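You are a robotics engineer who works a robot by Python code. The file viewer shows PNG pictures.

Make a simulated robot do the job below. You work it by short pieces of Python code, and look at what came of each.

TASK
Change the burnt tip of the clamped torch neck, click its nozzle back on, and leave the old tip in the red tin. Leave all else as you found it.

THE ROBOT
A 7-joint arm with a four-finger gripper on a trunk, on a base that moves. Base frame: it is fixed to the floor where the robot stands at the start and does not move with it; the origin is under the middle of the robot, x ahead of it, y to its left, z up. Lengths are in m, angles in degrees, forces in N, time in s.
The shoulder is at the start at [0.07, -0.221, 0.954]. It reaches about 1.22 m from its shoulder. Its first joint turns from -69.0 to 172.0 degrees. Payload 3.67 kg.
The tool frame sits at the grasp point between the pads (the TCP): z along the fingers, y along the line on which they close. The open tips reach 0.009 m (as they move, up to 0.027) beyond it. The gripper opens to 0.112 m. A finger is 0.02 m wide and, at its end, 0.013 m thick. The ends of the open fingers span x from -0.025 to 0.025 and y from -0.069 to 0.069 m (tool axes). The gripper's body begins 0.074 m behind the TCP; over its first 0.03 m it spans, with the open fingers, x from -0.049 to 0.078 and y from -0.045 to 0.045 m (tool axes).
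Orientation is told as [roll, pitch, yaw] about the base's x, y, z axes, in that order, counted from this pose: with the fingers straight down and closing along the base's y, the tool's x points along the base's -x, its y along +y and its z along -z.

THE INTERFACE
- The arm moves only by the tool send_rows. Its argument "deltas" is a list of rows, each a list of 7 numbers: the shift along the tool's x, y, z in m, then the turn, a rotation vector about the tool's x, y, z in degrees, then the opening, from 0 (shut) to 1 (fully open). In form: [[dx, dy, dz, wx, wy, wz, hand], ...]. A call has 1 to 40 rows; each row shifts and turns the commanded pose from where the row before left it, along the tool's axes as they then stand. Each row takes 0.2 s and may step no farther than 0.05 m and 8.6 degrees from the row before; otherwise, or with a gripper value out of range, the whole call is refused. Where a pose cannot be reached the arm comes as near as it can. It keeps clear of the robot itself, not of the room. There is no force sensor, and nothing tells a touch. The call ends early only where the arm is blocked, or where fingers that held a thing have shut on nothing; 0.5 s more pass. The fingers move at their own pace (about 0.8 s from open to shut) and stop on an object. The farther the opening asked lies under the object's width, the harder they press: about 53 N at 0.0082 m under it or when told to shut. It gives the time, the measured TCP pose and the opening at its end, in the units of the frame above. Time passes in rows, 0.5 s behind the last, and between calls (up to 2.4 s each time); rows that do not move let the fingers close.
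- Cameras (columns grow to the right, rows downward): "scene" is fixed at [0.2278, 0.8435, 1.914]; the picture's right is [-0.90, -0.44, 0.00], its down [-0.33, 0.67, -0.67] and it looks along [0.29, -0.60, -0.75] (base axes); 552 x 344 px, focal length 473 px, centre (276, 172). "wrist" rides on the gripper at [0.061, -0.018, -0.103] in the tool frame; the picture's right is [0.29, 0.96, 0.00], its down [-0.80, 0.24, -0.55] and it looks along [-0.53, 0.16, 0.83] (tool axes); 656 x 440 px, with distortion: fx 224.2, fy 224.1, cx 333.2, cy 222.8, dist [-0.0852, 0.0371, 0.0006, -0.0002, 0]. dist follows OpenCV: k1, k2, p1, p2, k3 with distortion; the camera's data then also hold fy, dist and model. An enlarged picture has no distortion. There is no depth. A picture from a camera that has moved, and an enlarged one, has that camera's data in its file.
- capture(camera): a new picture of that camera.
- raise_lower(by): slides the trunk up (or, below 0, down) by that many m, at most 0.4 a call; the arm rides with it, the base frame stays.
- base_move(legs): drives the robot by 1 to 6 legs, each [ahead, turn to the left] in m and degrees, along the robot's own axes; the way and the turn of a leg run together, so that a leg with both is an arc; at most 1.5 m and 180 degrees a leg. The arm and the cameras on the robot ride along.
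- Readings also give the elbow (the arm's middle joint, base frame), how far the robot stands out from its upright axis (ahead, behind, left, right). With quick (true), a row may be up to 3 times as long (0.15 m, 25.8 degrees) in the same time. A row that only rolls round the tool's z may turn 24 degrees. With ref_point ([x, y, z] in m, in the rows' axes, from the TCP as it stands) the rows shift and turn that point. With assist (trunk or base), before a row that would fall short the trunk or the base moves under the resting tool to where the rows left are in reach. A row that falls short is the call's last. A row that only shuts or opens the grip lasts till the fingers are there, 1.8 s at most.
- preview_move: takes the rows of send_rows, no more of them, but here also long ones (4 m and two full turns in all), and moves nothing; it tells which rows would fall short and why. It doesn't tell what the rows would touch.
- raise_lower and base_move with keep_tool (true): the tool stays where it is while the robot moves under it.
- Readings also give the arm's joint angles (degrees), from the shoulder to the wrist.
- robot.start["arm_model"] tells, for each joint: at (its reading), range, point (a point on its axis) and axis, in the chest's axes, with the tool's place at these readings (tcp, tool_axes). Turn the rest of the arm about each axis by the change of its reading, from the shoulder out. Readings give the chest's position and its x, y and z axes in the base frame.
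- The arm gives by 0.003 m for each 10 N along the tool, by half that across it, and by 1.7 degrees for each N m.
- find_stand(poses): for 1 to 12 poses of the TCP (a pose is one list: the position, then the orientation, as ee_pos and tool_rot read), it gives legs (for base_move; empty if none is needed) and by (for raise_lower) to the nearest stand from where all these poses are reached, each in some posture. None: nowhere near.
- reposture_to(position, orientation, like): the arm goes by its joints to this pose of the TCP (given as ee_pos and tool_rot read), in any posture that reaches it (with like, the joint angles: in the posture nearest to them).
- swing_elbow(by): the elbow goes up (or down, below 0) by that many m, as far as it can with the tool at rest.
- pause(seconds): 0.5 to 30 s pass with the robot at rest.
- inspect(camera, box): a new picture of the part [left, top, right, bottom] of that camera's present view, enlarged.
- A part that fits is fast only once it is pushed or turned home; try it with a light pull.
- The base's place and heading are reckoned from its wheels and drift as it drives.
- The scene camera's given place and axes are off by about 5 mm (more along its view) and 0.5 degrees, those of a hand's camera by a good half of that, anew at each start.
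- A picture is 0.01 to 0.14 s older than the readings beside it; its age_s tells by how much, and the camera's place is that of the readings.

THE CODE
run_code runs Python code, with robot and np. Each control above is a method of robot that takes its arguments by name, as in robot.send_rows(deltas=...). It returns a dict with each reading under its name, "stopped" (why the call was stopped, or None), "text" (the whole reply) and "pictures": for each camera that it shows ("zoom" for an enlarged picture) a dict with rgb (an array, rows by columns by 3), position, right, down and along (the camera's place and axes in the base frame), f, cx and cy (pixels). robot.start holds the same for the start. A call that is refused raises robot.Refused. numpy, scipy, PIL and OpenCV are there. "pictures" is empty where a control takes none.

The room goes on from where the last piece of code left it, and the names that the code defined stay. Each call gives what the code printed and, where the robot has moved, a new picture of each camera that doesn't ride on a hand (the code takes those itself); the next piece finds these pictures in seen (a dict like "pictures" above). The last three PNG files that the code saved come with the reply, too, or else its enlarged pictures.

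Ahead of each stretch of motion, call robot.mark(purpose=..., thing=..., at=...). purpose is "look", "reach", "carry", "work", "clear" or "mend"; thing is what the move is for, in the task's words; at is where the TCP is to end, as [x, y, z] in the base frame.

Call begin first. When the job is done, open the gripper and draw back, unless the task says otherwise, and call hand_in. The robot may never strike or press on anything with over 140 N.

Request:
begin()

```text
The code runs in /workdir/runs/start0.
clock: 0.0
ee_pos: [0.4253, -0.5958, 1.0301]
tool_rot: [-0.1, 0.0, -0.1]
finger_gap: 0.1119
joint angles: [130.3, -15.6, -89.6, 115.5, -129.8, 83.3, 82.7]
elbow: [0.4605, -0.1188, 1.2833]
trunk travel left (down, up): [-0.402, 0.438]
robot x, y, heading: [-0.0024, -0.0009, 0.3]
stands out: [0.546, 0.28, 0.3, 0.675]
chest position: [0.0005, -0.0004, 0.9548]
chest axes: [[1.0, 0.0, -0.0002], [0.0, 1.0, 0.0004], [0.0002, -0.0004, 1.0]]
at 0 s; pictures: scene
```

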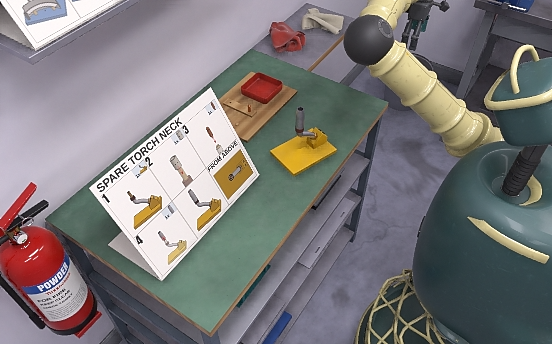

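```python
from PIL import Image
print(robot.start.keys()); print(robot.start['text']); print(robot.start['arm_model'])
def sv(p,name,sc=1):
    im=Image.fromarray(p['rgb'])
    if sc!=1: im=im.resize((int(im.width*sc),int(im.height*sc)),Image.LANCZOS)
    im.save(name)
for n,b in [('card',[80,80,270,285]),('torch',[265,95,345,180]),('tin',[210,65,305,145])]:
    r=robot.inspect(camera='scene',box=b); p=r['pictures']['zoom']; print({k:v for k,v in p.items() if k!='rgb'},p['rgb'].shape); sv(p,n+'.png'); globals()['z_'+n]=p
```

```text
dict_keys(['stopped', 'text', 'clock', 'ee_pos', 'tool_rot', 'finger_gap', 'joint angles', 'elbow', 'trunk travel left (down, up)', 'robot x, y, heading', 'stands out', 'chest position', 'chest axes', 'pictures', 'arm_model'])
clock: 0.0
ee_pos: [0.4253, -0.5958, 1.0301]
tool_rot: [-0.1, 0.0, -0.1]
finger_gap: 0.1119
joint angles: [130.3, -15.6, -89.6, 115.5, -129.8, 83.3, 82.7]
elbow: [0.4605, -0.1188, 1.2833]
trunk travel left (down, up): [-0.402, 0.438]
robot x, y, heading: [-0.0024, -0.0009, 0.3]
stands out: [0.546, 0.28, 0.3, 0.675]
chest position: [0.0005, -0.0004, 0.9548]
chest axes: [[1.0, 0.0, -0.0002], [0.0, 1.0, 0.0004], [0.0002, -0.0004, 1.0]]
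{'at': [130.34, -15.59, -89.55, 115.49, -129.78, 83.29, 82.69], 'range': [[-66.0, 170.0], [-23.0, 147.0], [-147.0, 147.0], [2.0, 144.0], [-164.0, 164.0], [-115.0, 115.0], [-172.0, 172.0]], 'point': [[0.0698, -0.1358, 0.0001], [0.0698, -0.2211, 0.0002], [0.1844, -0.1792, 0.0974], [0.4592, -0.1164, 0.3306], [0.4673, -0.274, 0.3359], [0.4261, -0.5956, 0.298], [0.4261, -0.5956, 0.243]], 'axis': [[0.0, -1.0, 0.0004], [0.6475, -0.0003, -0.7621], [0.734, 0.2691, 0.6235], [0.6458, 0.0073, -0.7634], [-0.1264, -0.9851, -0.1163], [0.9919, -0.1272, -0.0003], [-0.0003, -0.0005, -1.0]], 'slides': [False, False, False, False, False, False, False], 'tcp': [0.426, -0.5957, 0.0765], 'tool_axes': [[-1.0, 0.0, 0.0003], [0.0, 1.0, -0.0005], [-0.0003, -0.0005, -1.0]]}
{'position': array([0.2278, 0.8435, 1.914 ]), 'right': array([-0.9002, -0.4354,  0.    ]), 'down': array([-0.325 ,  0.6719, -0.6656]), 'along': array([ 0.2898, -0.5992, -0.7463]), 'f': 793.0, 'cx': 445.5, 'cy': 154.4, 'age_s': 0.082} (344, 552, 3)
{'position': array([0.2278, 0.8435, 1.914 ]), 'right': array([-0.9002, -0.4354,  0.    ]), 'down': array([-0.325 ,  0.6719, -0.6656]), 'along': array([ 0.2898, -0.5992, -0.7463]), 'f': 1912.5, 'cx': 158.6, 'cy': 311.6, 'age_s': 0.082} (344, 552, 3)
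{'position': array([0.2278, 0.8435, 1.914 ]), 'right': array([-0.9002, -0.4354,  0.    ]), 'down': array([-0.325 ,  0.6719, -0.6656]), 'along': array([ 0.2898, -0.5992, -0.7463]), 'f': 2032.0, 'cx': 355.6, 'cy': 460.1, 'age_s': 0.082} (344, 552, 3)
at 0 s; pictures: card.png, torch.png, tin.png
```

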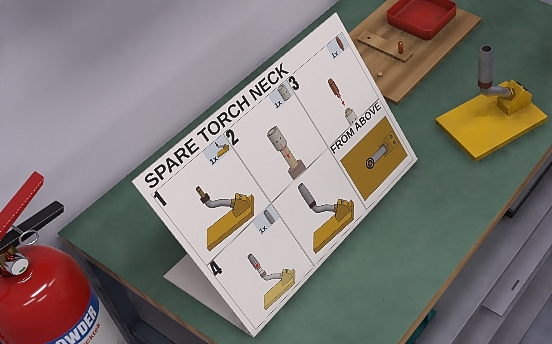

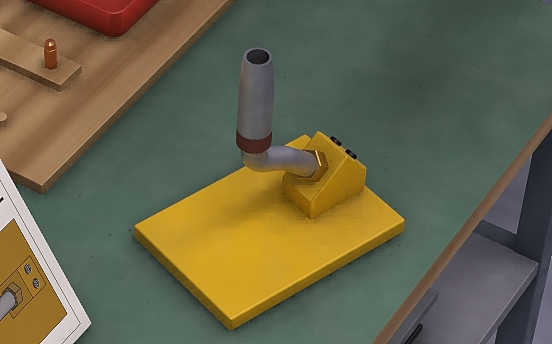

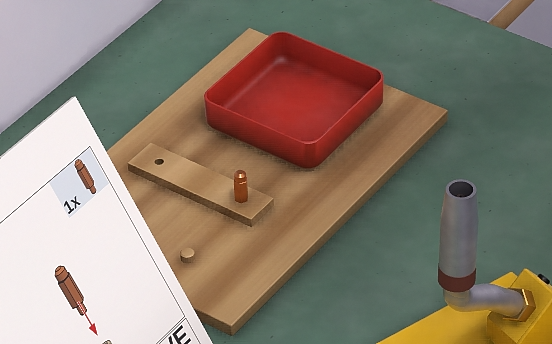

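```python
def zoom(cam,b):
    return robot.inspect(camera=cam,box=b)['pictures']['zoom']
def montage(ps,name,cols=2,sc=1.5):
    ims=[Image.fromarray(p['rgb'] if isinstance(p,dict) else p) for p in ps]
    w=max(i.width for i in ims);h=max(i.height for i in ims)
    rows=(len(ims)+cols-1)//cols
    M=Image.new('RGB',(w*cols,h*rows))
    for k,i in enumerate(ims): M.paste(i,((k%cols)*w,(k//cols)*h))
    M=M.resize((int(M.width*sc),int(M.height*sc)),Image.LANCZOS); M.save(name)
montage([zoom('scene',b) for b in [[95,160,185,235],[145,135,215,200],[180,95,245,165],[130,200,205,275]]],'a.png')
montage([zoom('scene',b) for b in [[180,175,240,240],[200,135,260,205],[215,90,275,130],[280,100,340,155]]],'b.png')
p=robot.capture(camera='wrist')['pictures']['wrist']; sv(p,'w.png',1.5); print({k:v for k,v in p.items() if k!='rgb'})
```

```text
{'position': array([ 0.3663, -0.6148,  1.133 ]), 'right': array([-2.877e-01,  9.577e-01, -7.000e-04]), 'down': array([0.7967, 0.2397, 0.5549]), 'along': array([ 0.5316,  0.1591, -0.8319]), 'f': 224.2, 'cx': 333.2, 'cy': 222.8, 'fy': 224.1, 'dist': array([-0.0852,  0.0371,  0.0006, -0.0002,  0.    ]), 'model': 'radial', 'age_s': 0.042}
at 0 s; pictures: a.png, b.png, w.png
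```

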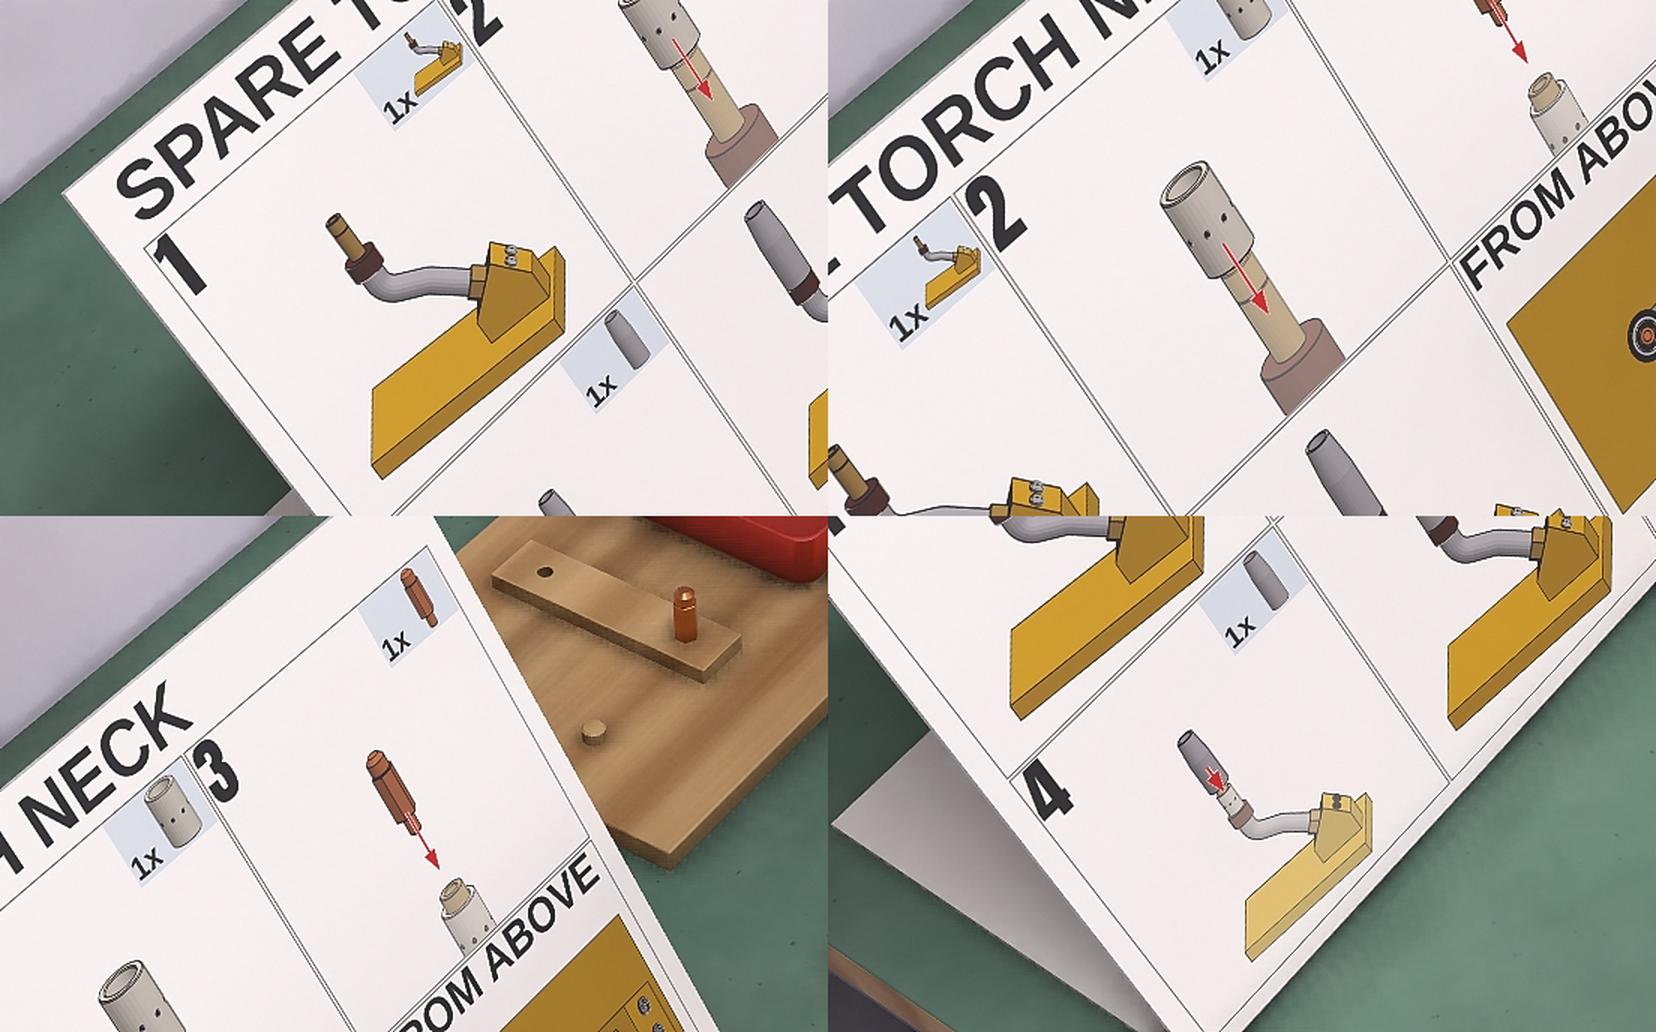

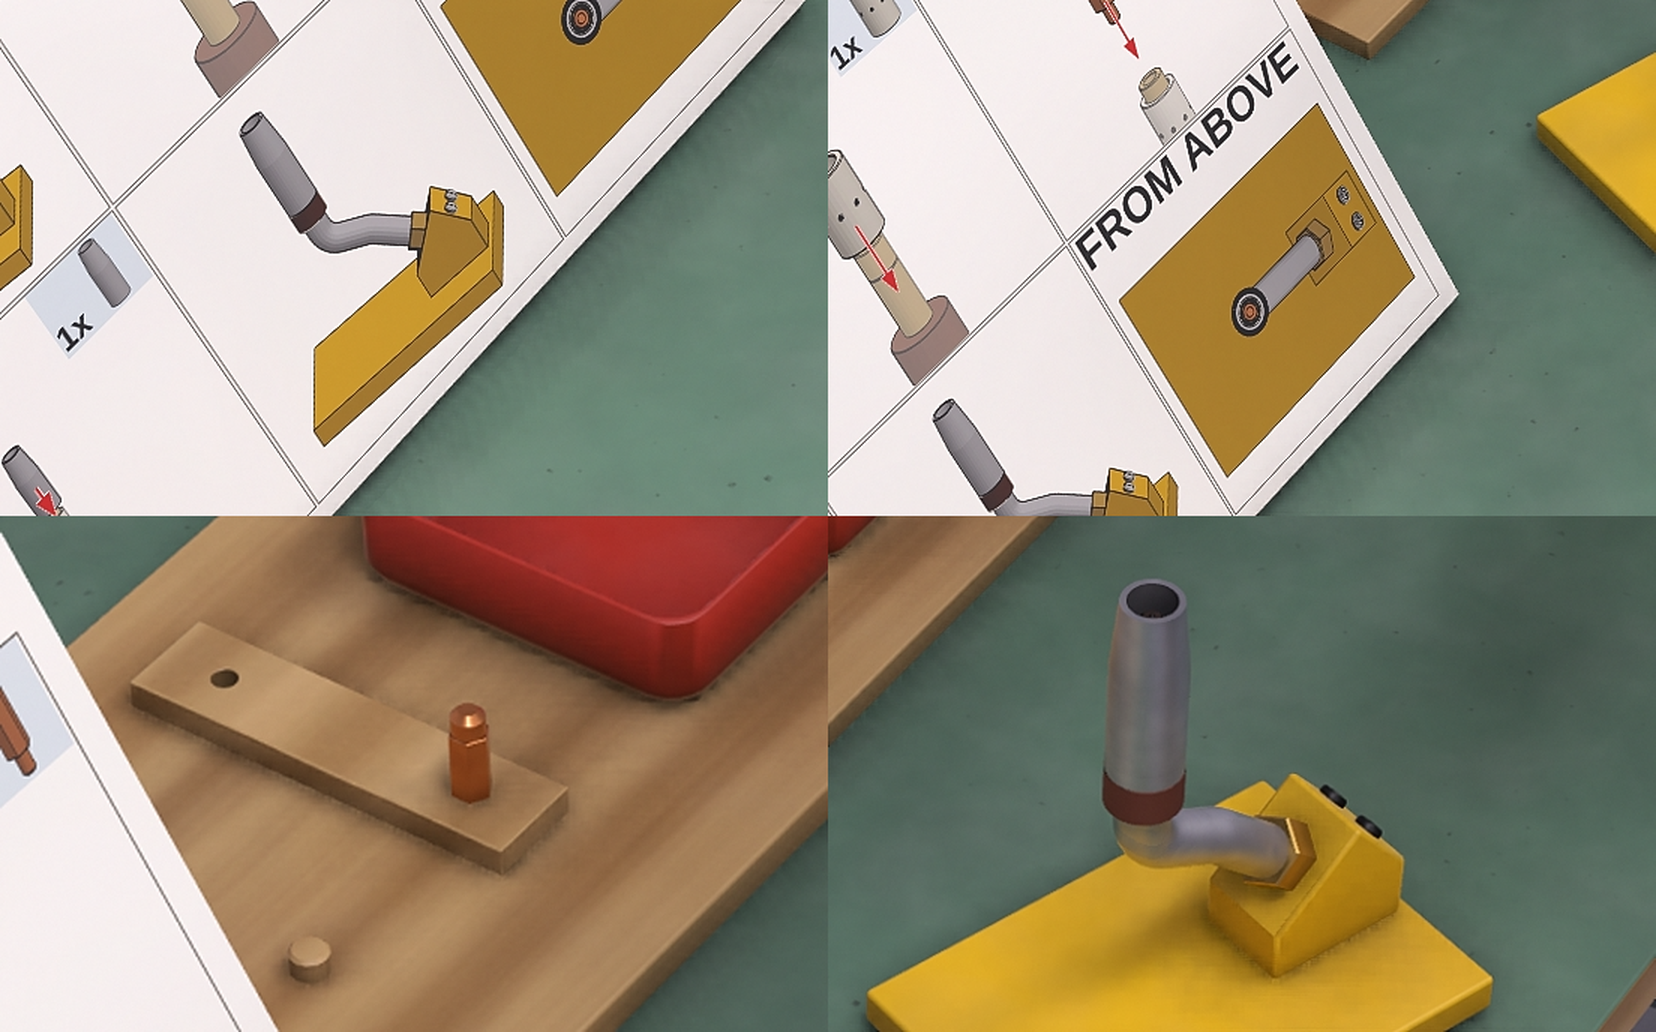

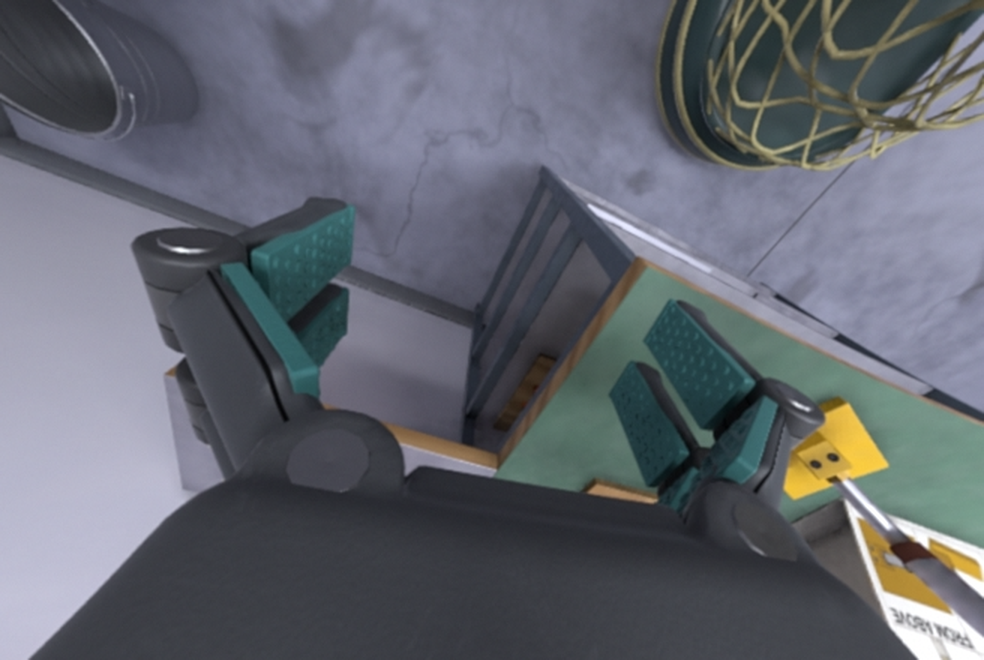

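```python
montage([zoom('scene',b) for b in [[195,120,235,160],[200,95,230,120]]],'a.png',sc=1.7)
zw1=zoom('wrist',[500,250,656,440]); zw2=zoom('wrist',[380,160,540,350]); zw3=zoom('wrist',[80,110,260,290]); zw4=zoom('wrist',[515,255,605,345])
montage([zw1,zw2,zw3,zw4],'b.png')
for z in (zw1,zw2,zw4): print({k:v for k,v in z.items() if k!='rgb'})
z=zoom('scene',[380,0,470,70]); sv(z,'c.png',2)
```

```text
{'position': array([ 0.3663, -0.6148,  1.133 ]), 'right': array([-2.877e-01,  9.577e-01, -7.000e-04]), 'down': array([0.7967, 0.2397, 0.5549]), 'along': array([ 0.5316,  0.1591, -0.8319]), 'f': 500.2, 'cx': -230.6, 'cy': -60.9, 'age_s': 0.042}
{'position': array([ 0.3663, -0.6148,  1.133 ]), 'right': array([-2.877e-01,  9.577e-01, -7.000e-04]), 'down': array([0.7967, 0.2397, 0.5549]), 'along': array([ 0.5316,  0.1591, -0.8319]), 'f': 498.4, 'cx': 33.9, 'cy': 147.0, 'age_s': 0.042}
{'position': array([ 0.3663, -0.6148,  1.133 ]), 'right': array([-2.877e-01,  9.577e-01, -7.000e-04]), 'down': array([0.7967, 0.2397, 0.5549]), 'along': array([ 0.5316,  0.1591, -0.8319]), 'f': 1048.1, 'cx': -778.8, 'cy': -156.3, 'age_s': 0.042}
at 0 s; pictures: a.png, b.png, c.png
```

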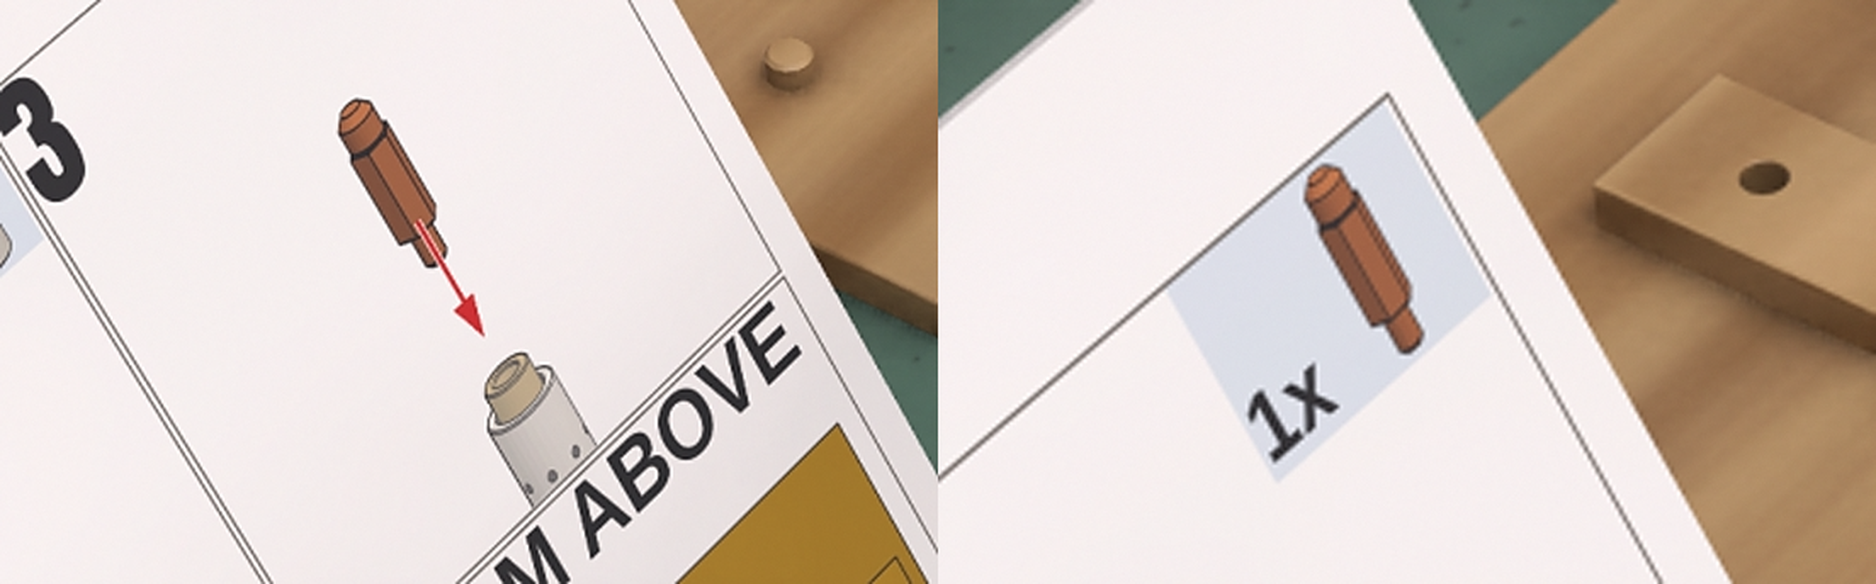

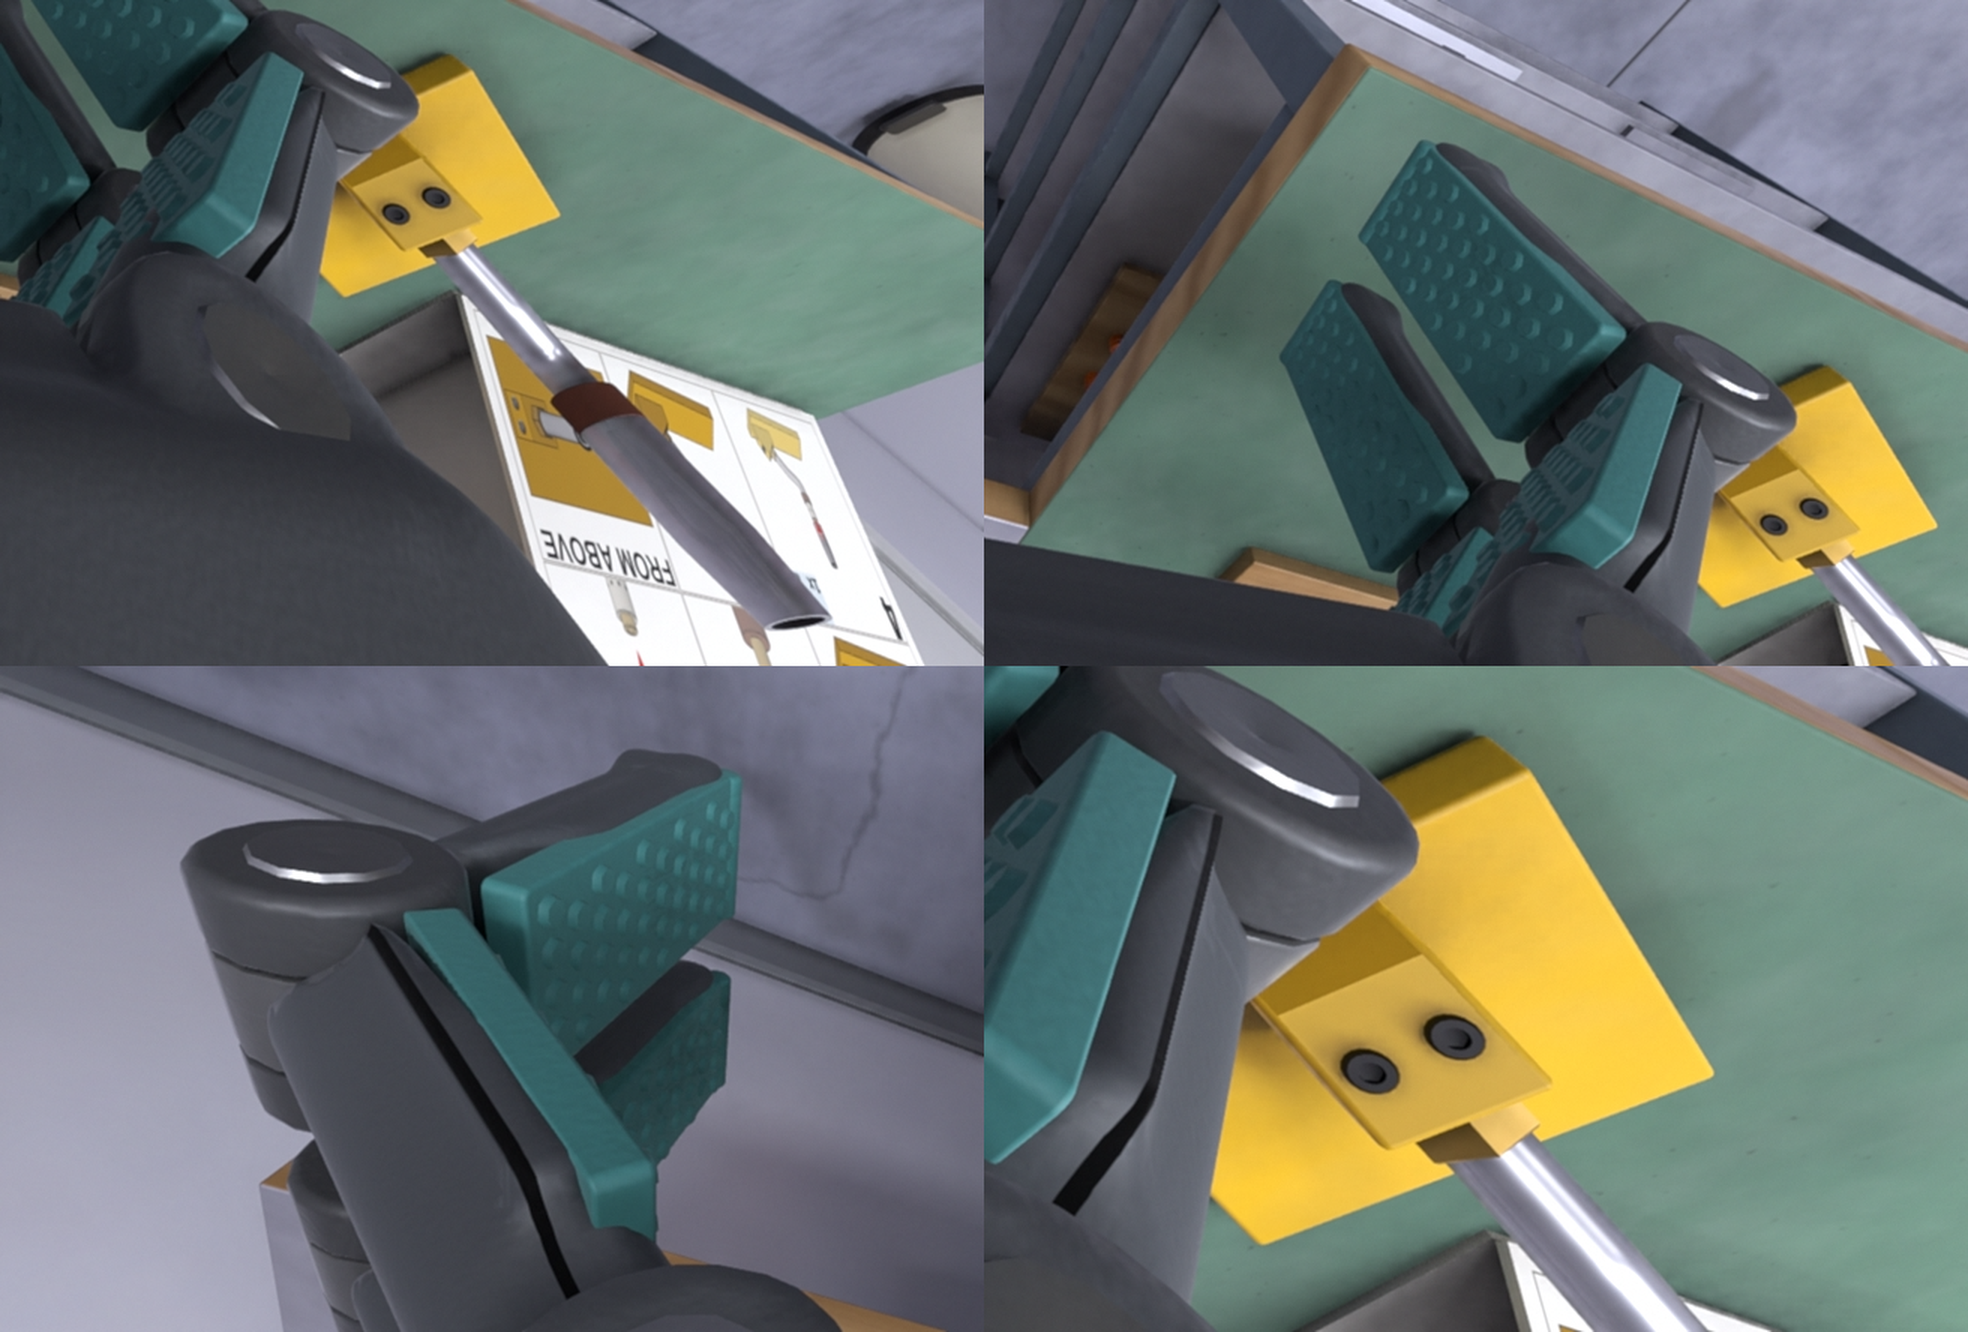

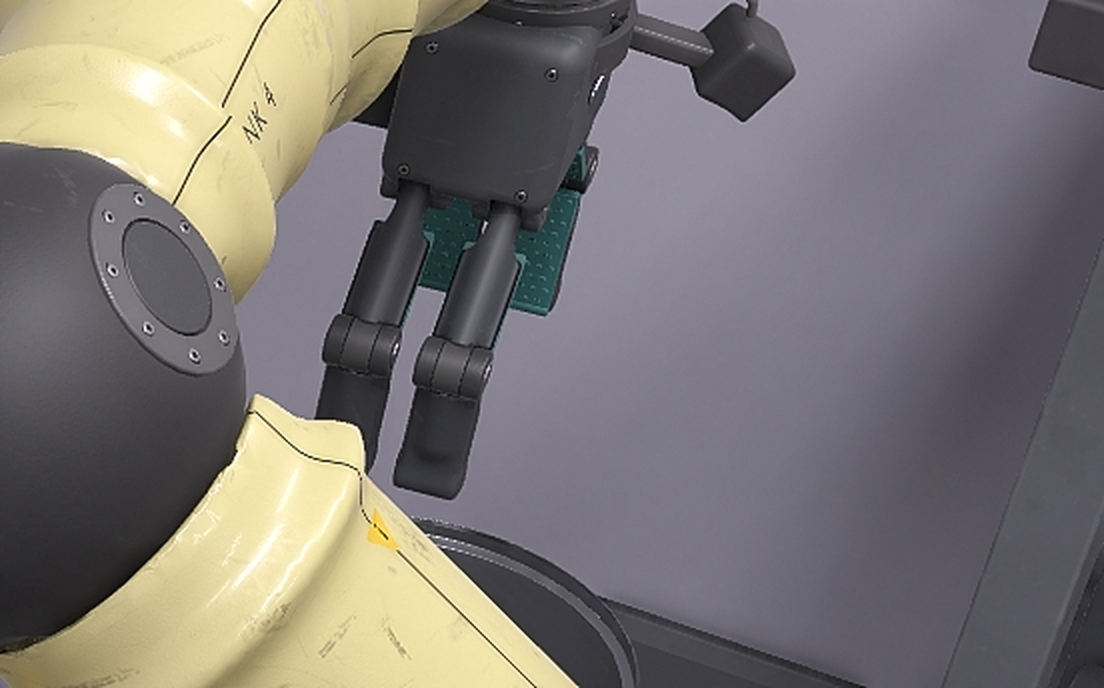

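```python
import cv2
from scipy.spatial.transform import Rotation as Rot
np.set_printoptions(precision=4,suppress=True)
def ray(p,u,v):
    if 'dist' in p and p['dist'] is not None:
        K=np.array([[p['f'],0,p['cx']],[0,p['fy'],p['cy']],[0,0,1]])
        x,y=cv2.undistortPoints(np.array([[[u,v]]],float),K,np.array(p['dist']))[0,0]
    else: x=(u-p['cx'])/p['f']; y=(v-p['cy'])/p['f']
    d=x*np.array(p['right'])+y*np.array(p['down'])+np.array(p['along']); return np.array(p['position']),d/np.linalg.norm(d)
def proj(p,X):
    d=np.array(X)-p['position']; z=d@p['along']; return np.stack([p['cx']+p['f']*(d@p['right'])/z,p['cy']+p['f']*(d@p['down'])/z],-1)
def tri(rs):
    A=np.zeros((3,3));b=np.zeros(3)
    for o,d in rs: M=np.eye(3)-np.outer(d,d);A+=M;b+=M@o
    X=np.linalg.solve(A,b); return X,np.array([np.linalg.norm(np.cross(X-o,d)) for o,d in rs])
def onz(p,u,v,z):
    o,d=ray(p,u,v); return o+d*(z-o[2])/d[2]
for n,a,b in [('mouth',(797,622),(257,56)),('c1',(559,214),(231,320)),('c2',(345,296),(134,226)),('c3',(471,68),(404,219)),('bolt1',(436,198),(351,153)),('bolt2',(396,214),(336,140))]:
    print(n,tri([ray(zw1,a[0]/1.5,a[1]/1.5),ray(z_torch,*b)]))
s0=robot.start['pictures']['scene']
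print('tablecorner',tri([ray(zw2,(1352-984)/1.5,45/1.5),ray(s0,388.5,102.5)]))
# finger pads in the tool frame
def Rof(rpy): return Rot.from_euler('xyz',rpy,degrees=True).as_matrix()@np.diag([-1,1,-1])
R0=Rof(robot.start['tool_rot']);P0=np.array(robot.start['ee_pos'])
for (u,v) in [(1421,143),(1361,235),(1327,284),(1281,356),(1610,343),(1510,440),(1456,500),(1385,570)]:
    o,d=ray(zw2,(u-984)/1.5,v/1.5); o=R0.T@(o-P0); d=R0.T@d; print(o+d*(0.056-o[1])/d[1])
```

```text
mouth (array([ 0.6061, -0.0947,  1.047 ]), array([0.0001, 0.0001]))
c1 (array([ 0.5831, -0.0093,  0.8721]), array([0.0016, 0.0016]))
c2 (array([ 0.6872, -0.0624,  0.8737]), array([0.0007, 0.0007]))
c3 (array([ 0.506 , -0.1595,  0.8729]), array([0.0012, 0.0012]))
bolt1 (array([ 0.557 , -0.17  ,  0.9123]), array([0.0013, 0.0013]))
bolt2 (array([ 0.5725, -0.1782,  0.9125]), array([0.0012, 0.0012]))
tablecorner (array([ 0.4301, -0.4673,  0.854 ]), array([0.0007, 0.0007]))
[0.0233 0.056  0.0032]
[0.0047 0.056  0.0029]
[-0.0068  0.056   0.0033]
[-0.025   0.056   0.0029]
[ 0.0237  0.056  -0.0434]
[ 0.0069  0.056  -0.043 ]
[-0.0045  0.056  -0.0435]
[-0.0211  0.056  -0.0433]
at 0 s; pictures: none, as the robot has not moved
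```

```python
zs=zoom('scene',[272,100,330,146]); zw=zoom('wrist',[570,340,656,440])
print(zs['f'],zw['f'])
def grid(p,name,box=None,sc=3,step=20,extra=None):
    im=p['rgb']; h,w=im.shape[:2]
    if box is None: box=[0,0,w,h]
    l,t,r,b=box
    I=cv2.resize(im[t:b,l:r],None,fx=sc,fy=sc,interpolation=cv2.INTER_CUBIC).copy()
    f=lambda u,v:((u-l+0.5)*sc-0.5,(v-t+0.5)*sc-0.5)
    if step:
      for u in range((l//step+1)*step,r,step):
        x=int(round(f(u,0)[0])); cv2.line(I,(x,0),(x,8),(255,255,0),1); cv2.putText(I,str(u),(x-12,20),0,0.4,(255,255,0),1)
      for v in range((t//step+1)*step,b,step):
        y=int(round(f(0,v)[1])); cv2.line(I,(0,y),(8,y),(255,255,0),1); cv2.putText(I,str(v),(10,y+4),0,0.4,(255,255,0),1)
    if extra is not None:
        for X in extra:
            for q in np.atleast_2d(proj(p,X)):
                x,y=f(*q); cv2.circle(I,(int(round(x*8)),int(round(y*8))),8,(0,255,255),-1,cv2.LINE_AA,3)
    if name: Image.fromarray(I).save(name)
    return I
def circ(c,r,ax=(0,0,1),n=24):
    ax=np.array(ax,float);ax/=np.linalg.norm(ax); a=np.cross(ax,[1,0,0]) if abs(ax[0])<.9 else np.cross(ax,[0,1,0]);a/=np.linalg.norm(a);b=np.cross(ax,a)
    t=np.linspace(0,2*np.pi,n,endpoint=False); return np.array(c)+r*(np.outer(np.cos(t),a)+np.outer(np.sin(t),b))
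M=np.array([0.6061,-0.0947,1.047])
ex=[circ(M,0.0105),circ(M-[0,0,.08],0.013)]
grid(zs,'a.png',extra=ex);grid(zw,'b.png',extra=ex,sc=2);
```

```text
3534.0 961.8
at 0 s; pictures: a.png, b.png
```

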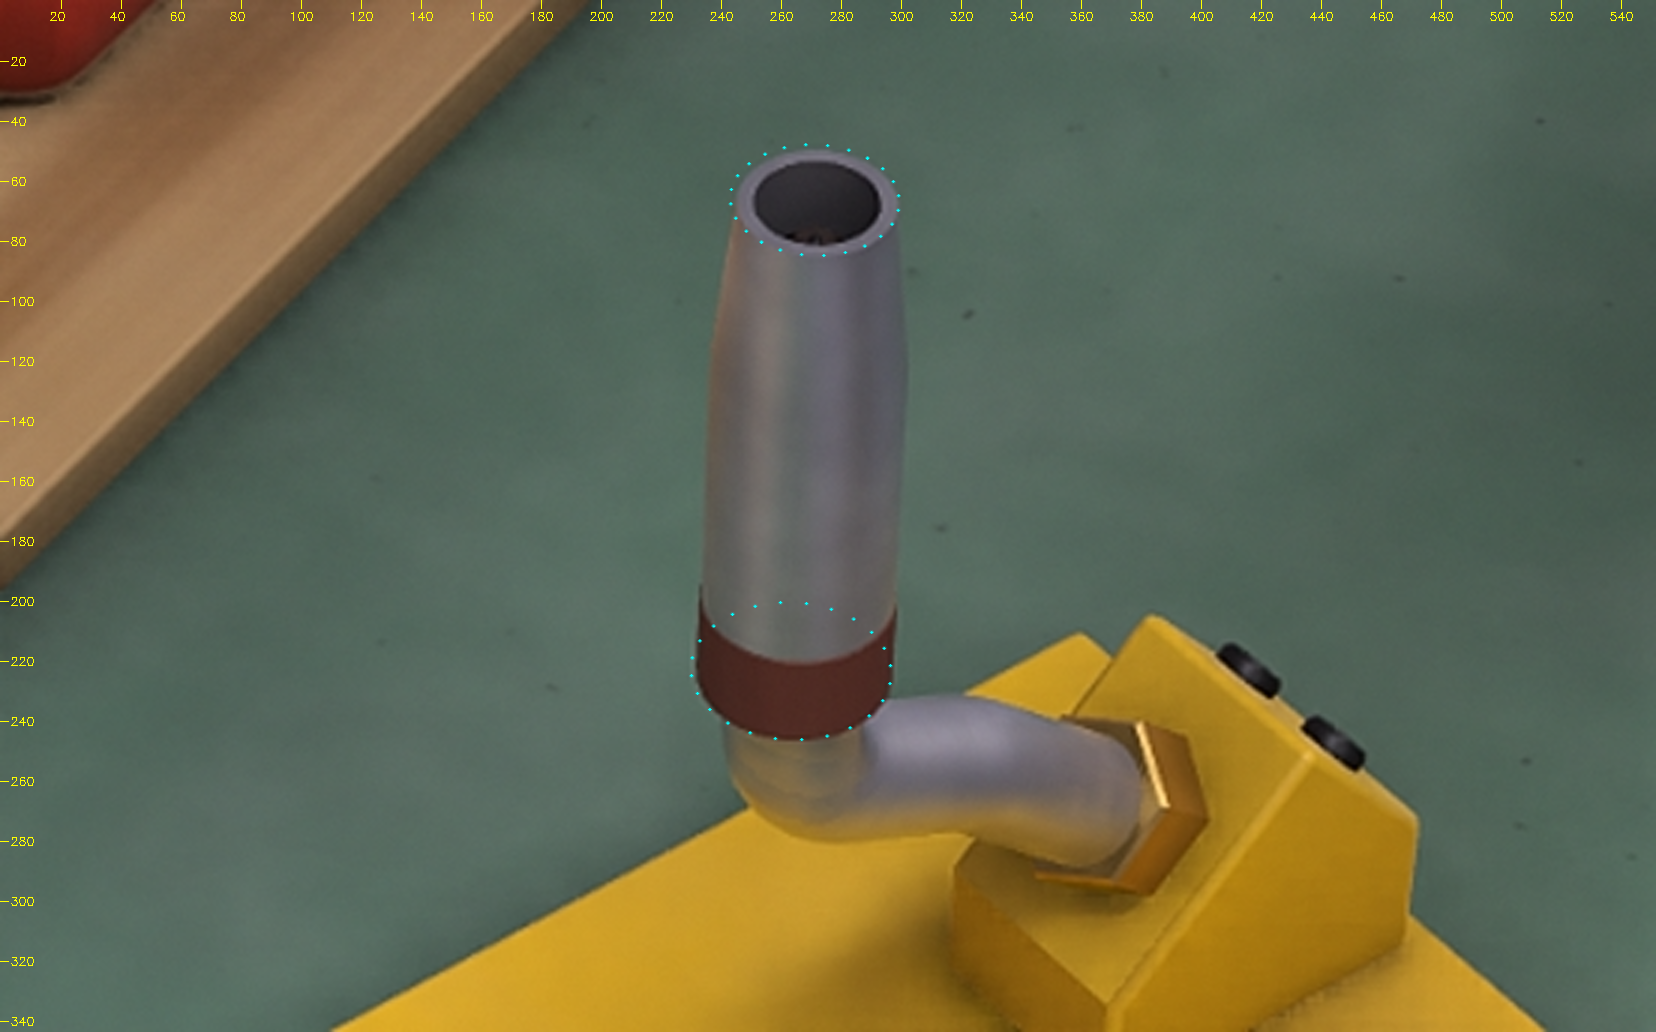

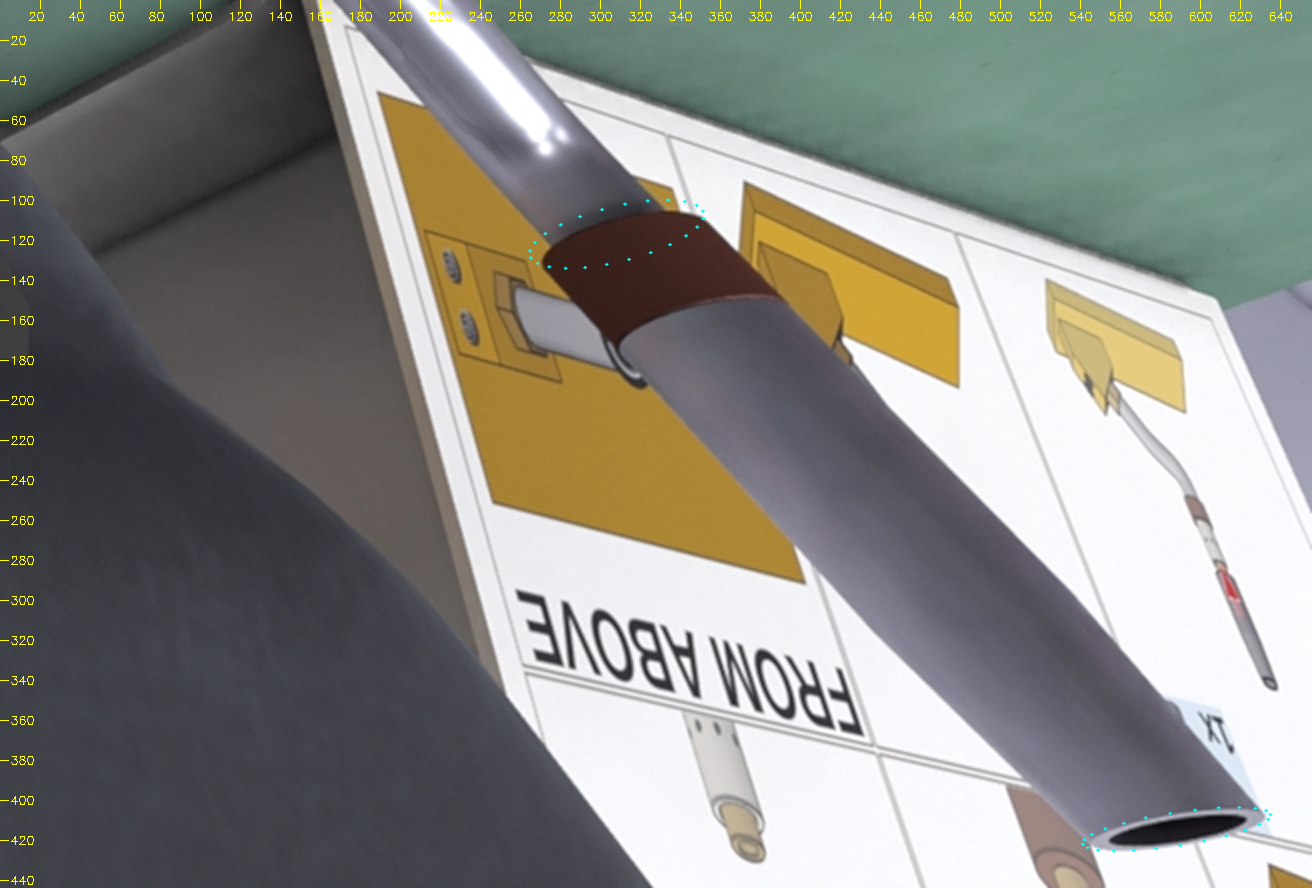

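```python
zb=zoom('scene',[212,92,282,146]); grid(zb,'a.png'); print(zb['f'])
for n,uv,z in [('peg',(187,253),0.875),('tipbase',(241,198),0.878),('hole',(159,161),0.878),('tin',(294,85),0.895),('b1',(231,326),.869),('b2',(448,108),.869),('b3',(250,28),.869)]:
    print(n,onz(z_tin,*uv,z))
print('card',onz(s0,259,177,.857),onz(s0,163,281,.857),onz(s0,108,244,.857))
print('table',onz(s0,388.5,102.5,.857),onz(s0,211,337,.857),onz(s0,46,219,.857),onz(s0,250,49,.857))
```

```text
3010.4
peg [ 0.8367 -0.1237  0.875 ]
tipbase [ 0.8278 -0.1939  0.878 ]
hole [ 0.9065 -0.2047  0.878 ]
tin [ 0.8441 -0.317   0.895 ]
b1 [ 0.773  -0.0742  0.869 ]
b2 [ 0.7332 -0.3745  0.869 ]
b3 [ 0.9288 -0.3997  0.869 ]
card [0.675  0.0347 0.857 ] [0.733 0.444 0.857] [0.9264 0.417  0.857 ]
table [ 0.4288 -0.4633  0.857 ] [0.552  0.5144 0.857 ] [1.1327 0.4266 0.857 ] [ 1.0097 -0.5401  0.857 ]
at 0 s; pictures: a.png
```

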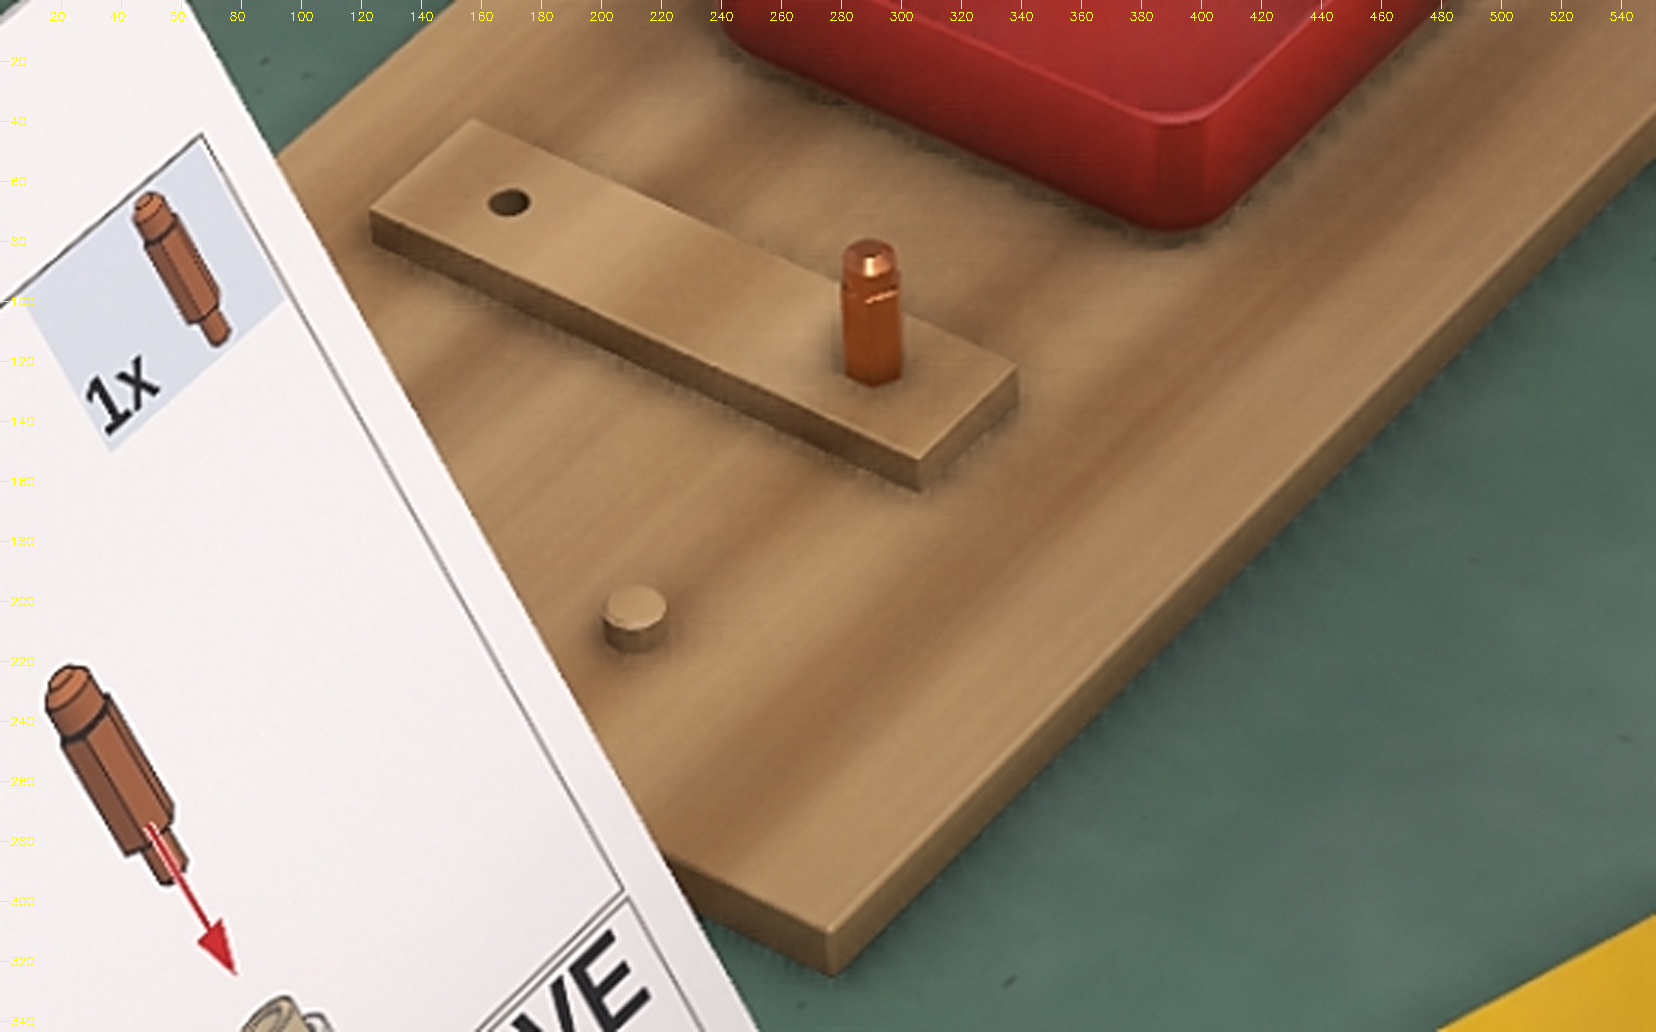

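```python
class S: pass
st=S(); st.p=np.array([0.4258,-0.5958,1.0305]); st.R=Rof([0,0,0]); st.g=1.0; st.log=[]
def Ry(yaw): return Rof([0,0,yaw])
def rows_from(poses,p=None,R=None):
    p=st.p.copy() if p is None else p; R=st.R.copy() if R is None else R; rows=[]
    for (q,Q,g) in poses:
        rows.append([*map(float,R.T@(q-p)),*map(float,Rot.from_matrix(R.T@Q).as_rotvec(degrees=True)),float(g)]); p,R=np.array(q),Q
    return rows
def info(r):
    print({k:r.get(k) for k in ['stopped','clock','ee_pos','tool_rot','finger_gap','joint angles','elbow','chest position']})
def send(poses,**kw):
    r=robot.send_rows(deltas=rows_from(poses),**kw); st.p,st.R,st.g=np.array(poses[-1][0]),poses[-1][1],poses[-1][2]; st.r=r; st.log.append((st.p.copy(),st.R.copy(),{k:v for k,v in r.items() if k!='pictures'})); info(r); print('cmd',st.p,'err mm',(np.array(r['ee_pos'])-st.p)*1e3); return r
def line(q,Q,g,n,p=None,R=None,g0=None,ease=True):
    p=st.p if p is None else p; R=st.R if R is None else R; g0=st.g if g0 is None else g0
    w=Rot.from_matrix(R.T@Q).as_rotvec(); out=[]
    for i in range(1,n+1):
        s=i/n; s=0.5*s+0.5*(3*s*s-2*s**3) if ease else s
        out.append((p+(np.array(q)-p)*s,R@Rot.from_rotvec(w*s).as_matrix(),g0+(g-g0)*s))
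    return out
for yaw in (0,-68,22,60,112):
    r=robot.preview_move(deltas=rows_from(line([0.606,-0.095,1.10],Ry(yaw),0.6,20))); print(yaw,r['text'])
print(r.keys())
print(robot.find_stand(poses=[[0.606,-0.095,1.13,0,0,0],[0.606,-0.095,1.03,0,0,0],[0.828,-0.194,0.91,0,0,0],[0.844,-0.317,0.92,0,0,0]])['text'])
```

```text
0 would fall short: row 6, 7, 8, 9, 10, 11, 12, 13, 14, 15, 16, 17, 18, 19, 20 (row 6: the arm would meet the robot's body; short by 0.01 m and 0.0 degrees; another posture of the arm reaches the last pose; with assist the robot looks for a place from which the rows are in reach)
-68 would fall short: row 6, 7, 8, 9, 10, 11, 12, 13, 14, 15, 16, 17, 18, 19, 20 (row 6: the arm would meet the robot's body; short by 0.009 m and 1.0 degrees; another posture of the arm reaches the last pose; with assist the robot looks for a place from which the rows are in reach)
22 would fall short: row 6, 7, 8, 9, 10, 11, 12, 13, 14, 15, 16, 17, 18, 19, 20 (row 6: the arm would meet the robot's body; short by 0.006 m and 0.0 degrees; another posture of the arm reaches the last pose; with assist the robot looks for a place from which the rows are in reach)
60 would fall short: row 6, 7, 8, 9, 10, 11, 12, 13, 14, 15, 16, 17, 18, 19, 20 (row 6: the arm would meet the robot's body; short by 0.01 m and 1.0 degrees; another posture of the arm reaches the last pose; with assist the robot looks for a place from which the rows are in reach)
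112 would fall short: row 6, 7, 8, 9, 10, 11, 12, 13, 14, 15, 16, 17, 18, 19, 20 (row 6: the arm would meet the robot's body; short by 0.009 m and 2.0 degrees; another posture of the arm reaches the last pose; with assist the robot looks for a place from which the rows are in reach)
dict_keys(['stopped', 'text', 'would fall short', 'pictures'])
legs: []
by: 0.0
at 0 s; pictures: scene
```

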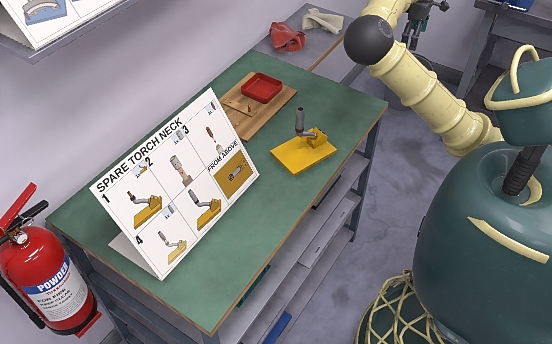

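```python
from scipy.optimize import least_squares
am=robot.start['arm_model']; q0=np.array(am['at']); rng=np.array(am['range']); PT=np.array(am['point']); AX=np.array(am['axis']); AX/=np.linalg.norm(AX,axis=1)[:,None]
chest=np.array(robot.start['chest position'])
def fk(q,dz=0):
    R=np.eye(3);t=np.zeros(3);pts=[]
    for i in range(7):
        pts.append(R@PT[i]+t)
        Ri=Rot.from_rotvec(AX[i]*np.radians(q[i]-q0[i])).as_matrix(); ti=PT[i]-Ri@PT[i]
        t=R@ti+t; R=R@Ri
    c=chest+[0,0,dz]
    return R@np.array(am['tcp'])+t+c,R@np.array(am['tool_axes']).T,np.array(pts)+c
def ik(p,R,qi,dz=0,w=1e-5,qr=None):
    qr=qi if qr is None else qr
    def f(q):
        a,B,_=fk(q,dz); return np.r_[a-p,0.3*Rot.from_matrix(R.T@B).as_rotvec(),w*(q-qr)]
    s=least_squares(f,np.clip(qi,rng[:,0]+.1,rng[:,1]-.1),bounds=(rng[:,0],rng[:,1])); return s.x,np.linalg.norm(s.fun[:6])
print(fk(q0))
for dz in (0,0.3):
  print('dz',dz)
  q=q0.copy()
  for j2 in range(-20,100,10):
    def f(q):
        a,B,_=fk(q,dz); return np.r_[a-[0.606,-0.095,1.06],0.3*Rot.from_matrix(Ry(0).T@B).as_rotvec(),0.001*(q[1]-j2)]
    s=least_squares(f,q,bounds=(rng[:,0],rng[:,1])); q=s.x; print(q.round(0),np.linalg.norm(s.fun[:6]).round(4),fk(q,dz)[2][3])
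```

```text
(array([ 0.4265, -0.5961,  1.0313]), array([[-1.    ,  0.    , -0.0003],
       [ 0.    ,  1.    , -0.0005],
       [ 0.0003, -0.0005, -1.    ]]), array([[ 0.0703, -0.1362,  0.9549],
       [ 0.0703, -0.2215,  0.955 ],
       [ 0.1849, -0.1796,  1.0522],
       [ 0.4597, -0.1168,  1.2854],
       [ 0.4678, -0.2744,  1.2907],
       [ 0.4266, -0.596 ,  1.2528],
       [ 0.4266, -0.596 ,  1.1978]]))
dz 0
[ 170.  -23.   -6.  105. -155.   71.  168.] 0.0292 [ 0.1894 -0.0216  1.4215]
[ 170.  -23.   -6.  105. -155.   71.  168.] 0.0292 [ 0.1894 -0.0216  1.4215]
[ 170.  -19.   -2.  105. -159.   70.  172.] 0.0314 [ 0.1917 -0.0542  1.4336]
[ 170.  -18.   -2.  105. -159.   70.  172.] 0.0319 [ 0.192  -0.0599  1.4354]
[ 170.  -18.   -2.  105. -160.   69.  172.] 0.0326 [ 0.1924 -0.0655  1.4372]
[ 170.  -17.   -1.  106. -160.   69.  172.] 0.0334 [ 0.1927 -0.0711  1.4389]
[ 170.  -16.   -1.  106. -161.   69.  172.] 0.0344 [ 0.193  -0.0767  1.4405]
[ 170.  -16.   -0.  106. -161.   69.  172.] 0.0356 [ 0.1932 -0.0823  1.4421]
[ 170.  -15.   -0.  106. -161.   68.  172.] 0.0369 [ 0.1935 -0.0879  1.4436]
[ 170.  -14.    0.  106. -162.   68.  172.] 0.0383 [ 0.1938 -0.0934  1.445 ]
[ 170.  -14.    0.  106. -162.   68.  172.] 0.0397 [ 0.194  -0.099   1.4463]
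[ 170.  -13.    1.  106. -163.   68.  172.] 0.0413 [ 0.1942 -0.1045  1.4476]
dz 0.3
[ 152.  -20.    3.  122. -149.   32.  165.] 0.0 [ 0.328  -0.0416  1.6709]
[ 152.  -16.    6.  122. -157.   30.  172.] 0.0017 [ 0.3357 -0.0759  1.6794]
[ 152.  -15.    6.  122. -157.   30.  172.] 0.0043 [ 0.3372 -0.0823  1.6806]
[ 152.  -14.    6.  122. -158.   30.  172.] 0.0069 [ 0.3386 -0.0888  1.6818]
[ 152.  -14.    6.  122. -158.   29.  172.] 0.0095 [ 0.34   -0.0952  1.6829]
[ 152.  -13.    6.  122. -158.   29.  172.] 0.0121 [ 0.3413 -0.1015  1.6838]
[ 152.  -12.    6.  123. -159.   29.  172.] 0.0147 [ 0.3426 -0.1078  1.6847]
[ 152.  -11.    7.  123. -159.   28.  172.] 0.0172 [ 0.3439 -0.1141  1.6855]
[ 152.  -11.    7.  123. -160.   28.  172.] 0.0198 [ 0.3451 -0.1204  1.6863]
[ 151.  -10.    7.  123. -160.   28.  172.] 0.0223 [ 0.3463 -0.1266  1.6869]
[ 151.   -9.    7.  123. -161.   27.  172.] 0.0248 [ 0.3475 -0.1328  1.6875]
[ 151.   -9.    7.  123. -161.   27.  172.] 0.0274 [ 0.3486 -0.139   1.688 ]
at 0 s; pictures: none, as the robot has not moved
```

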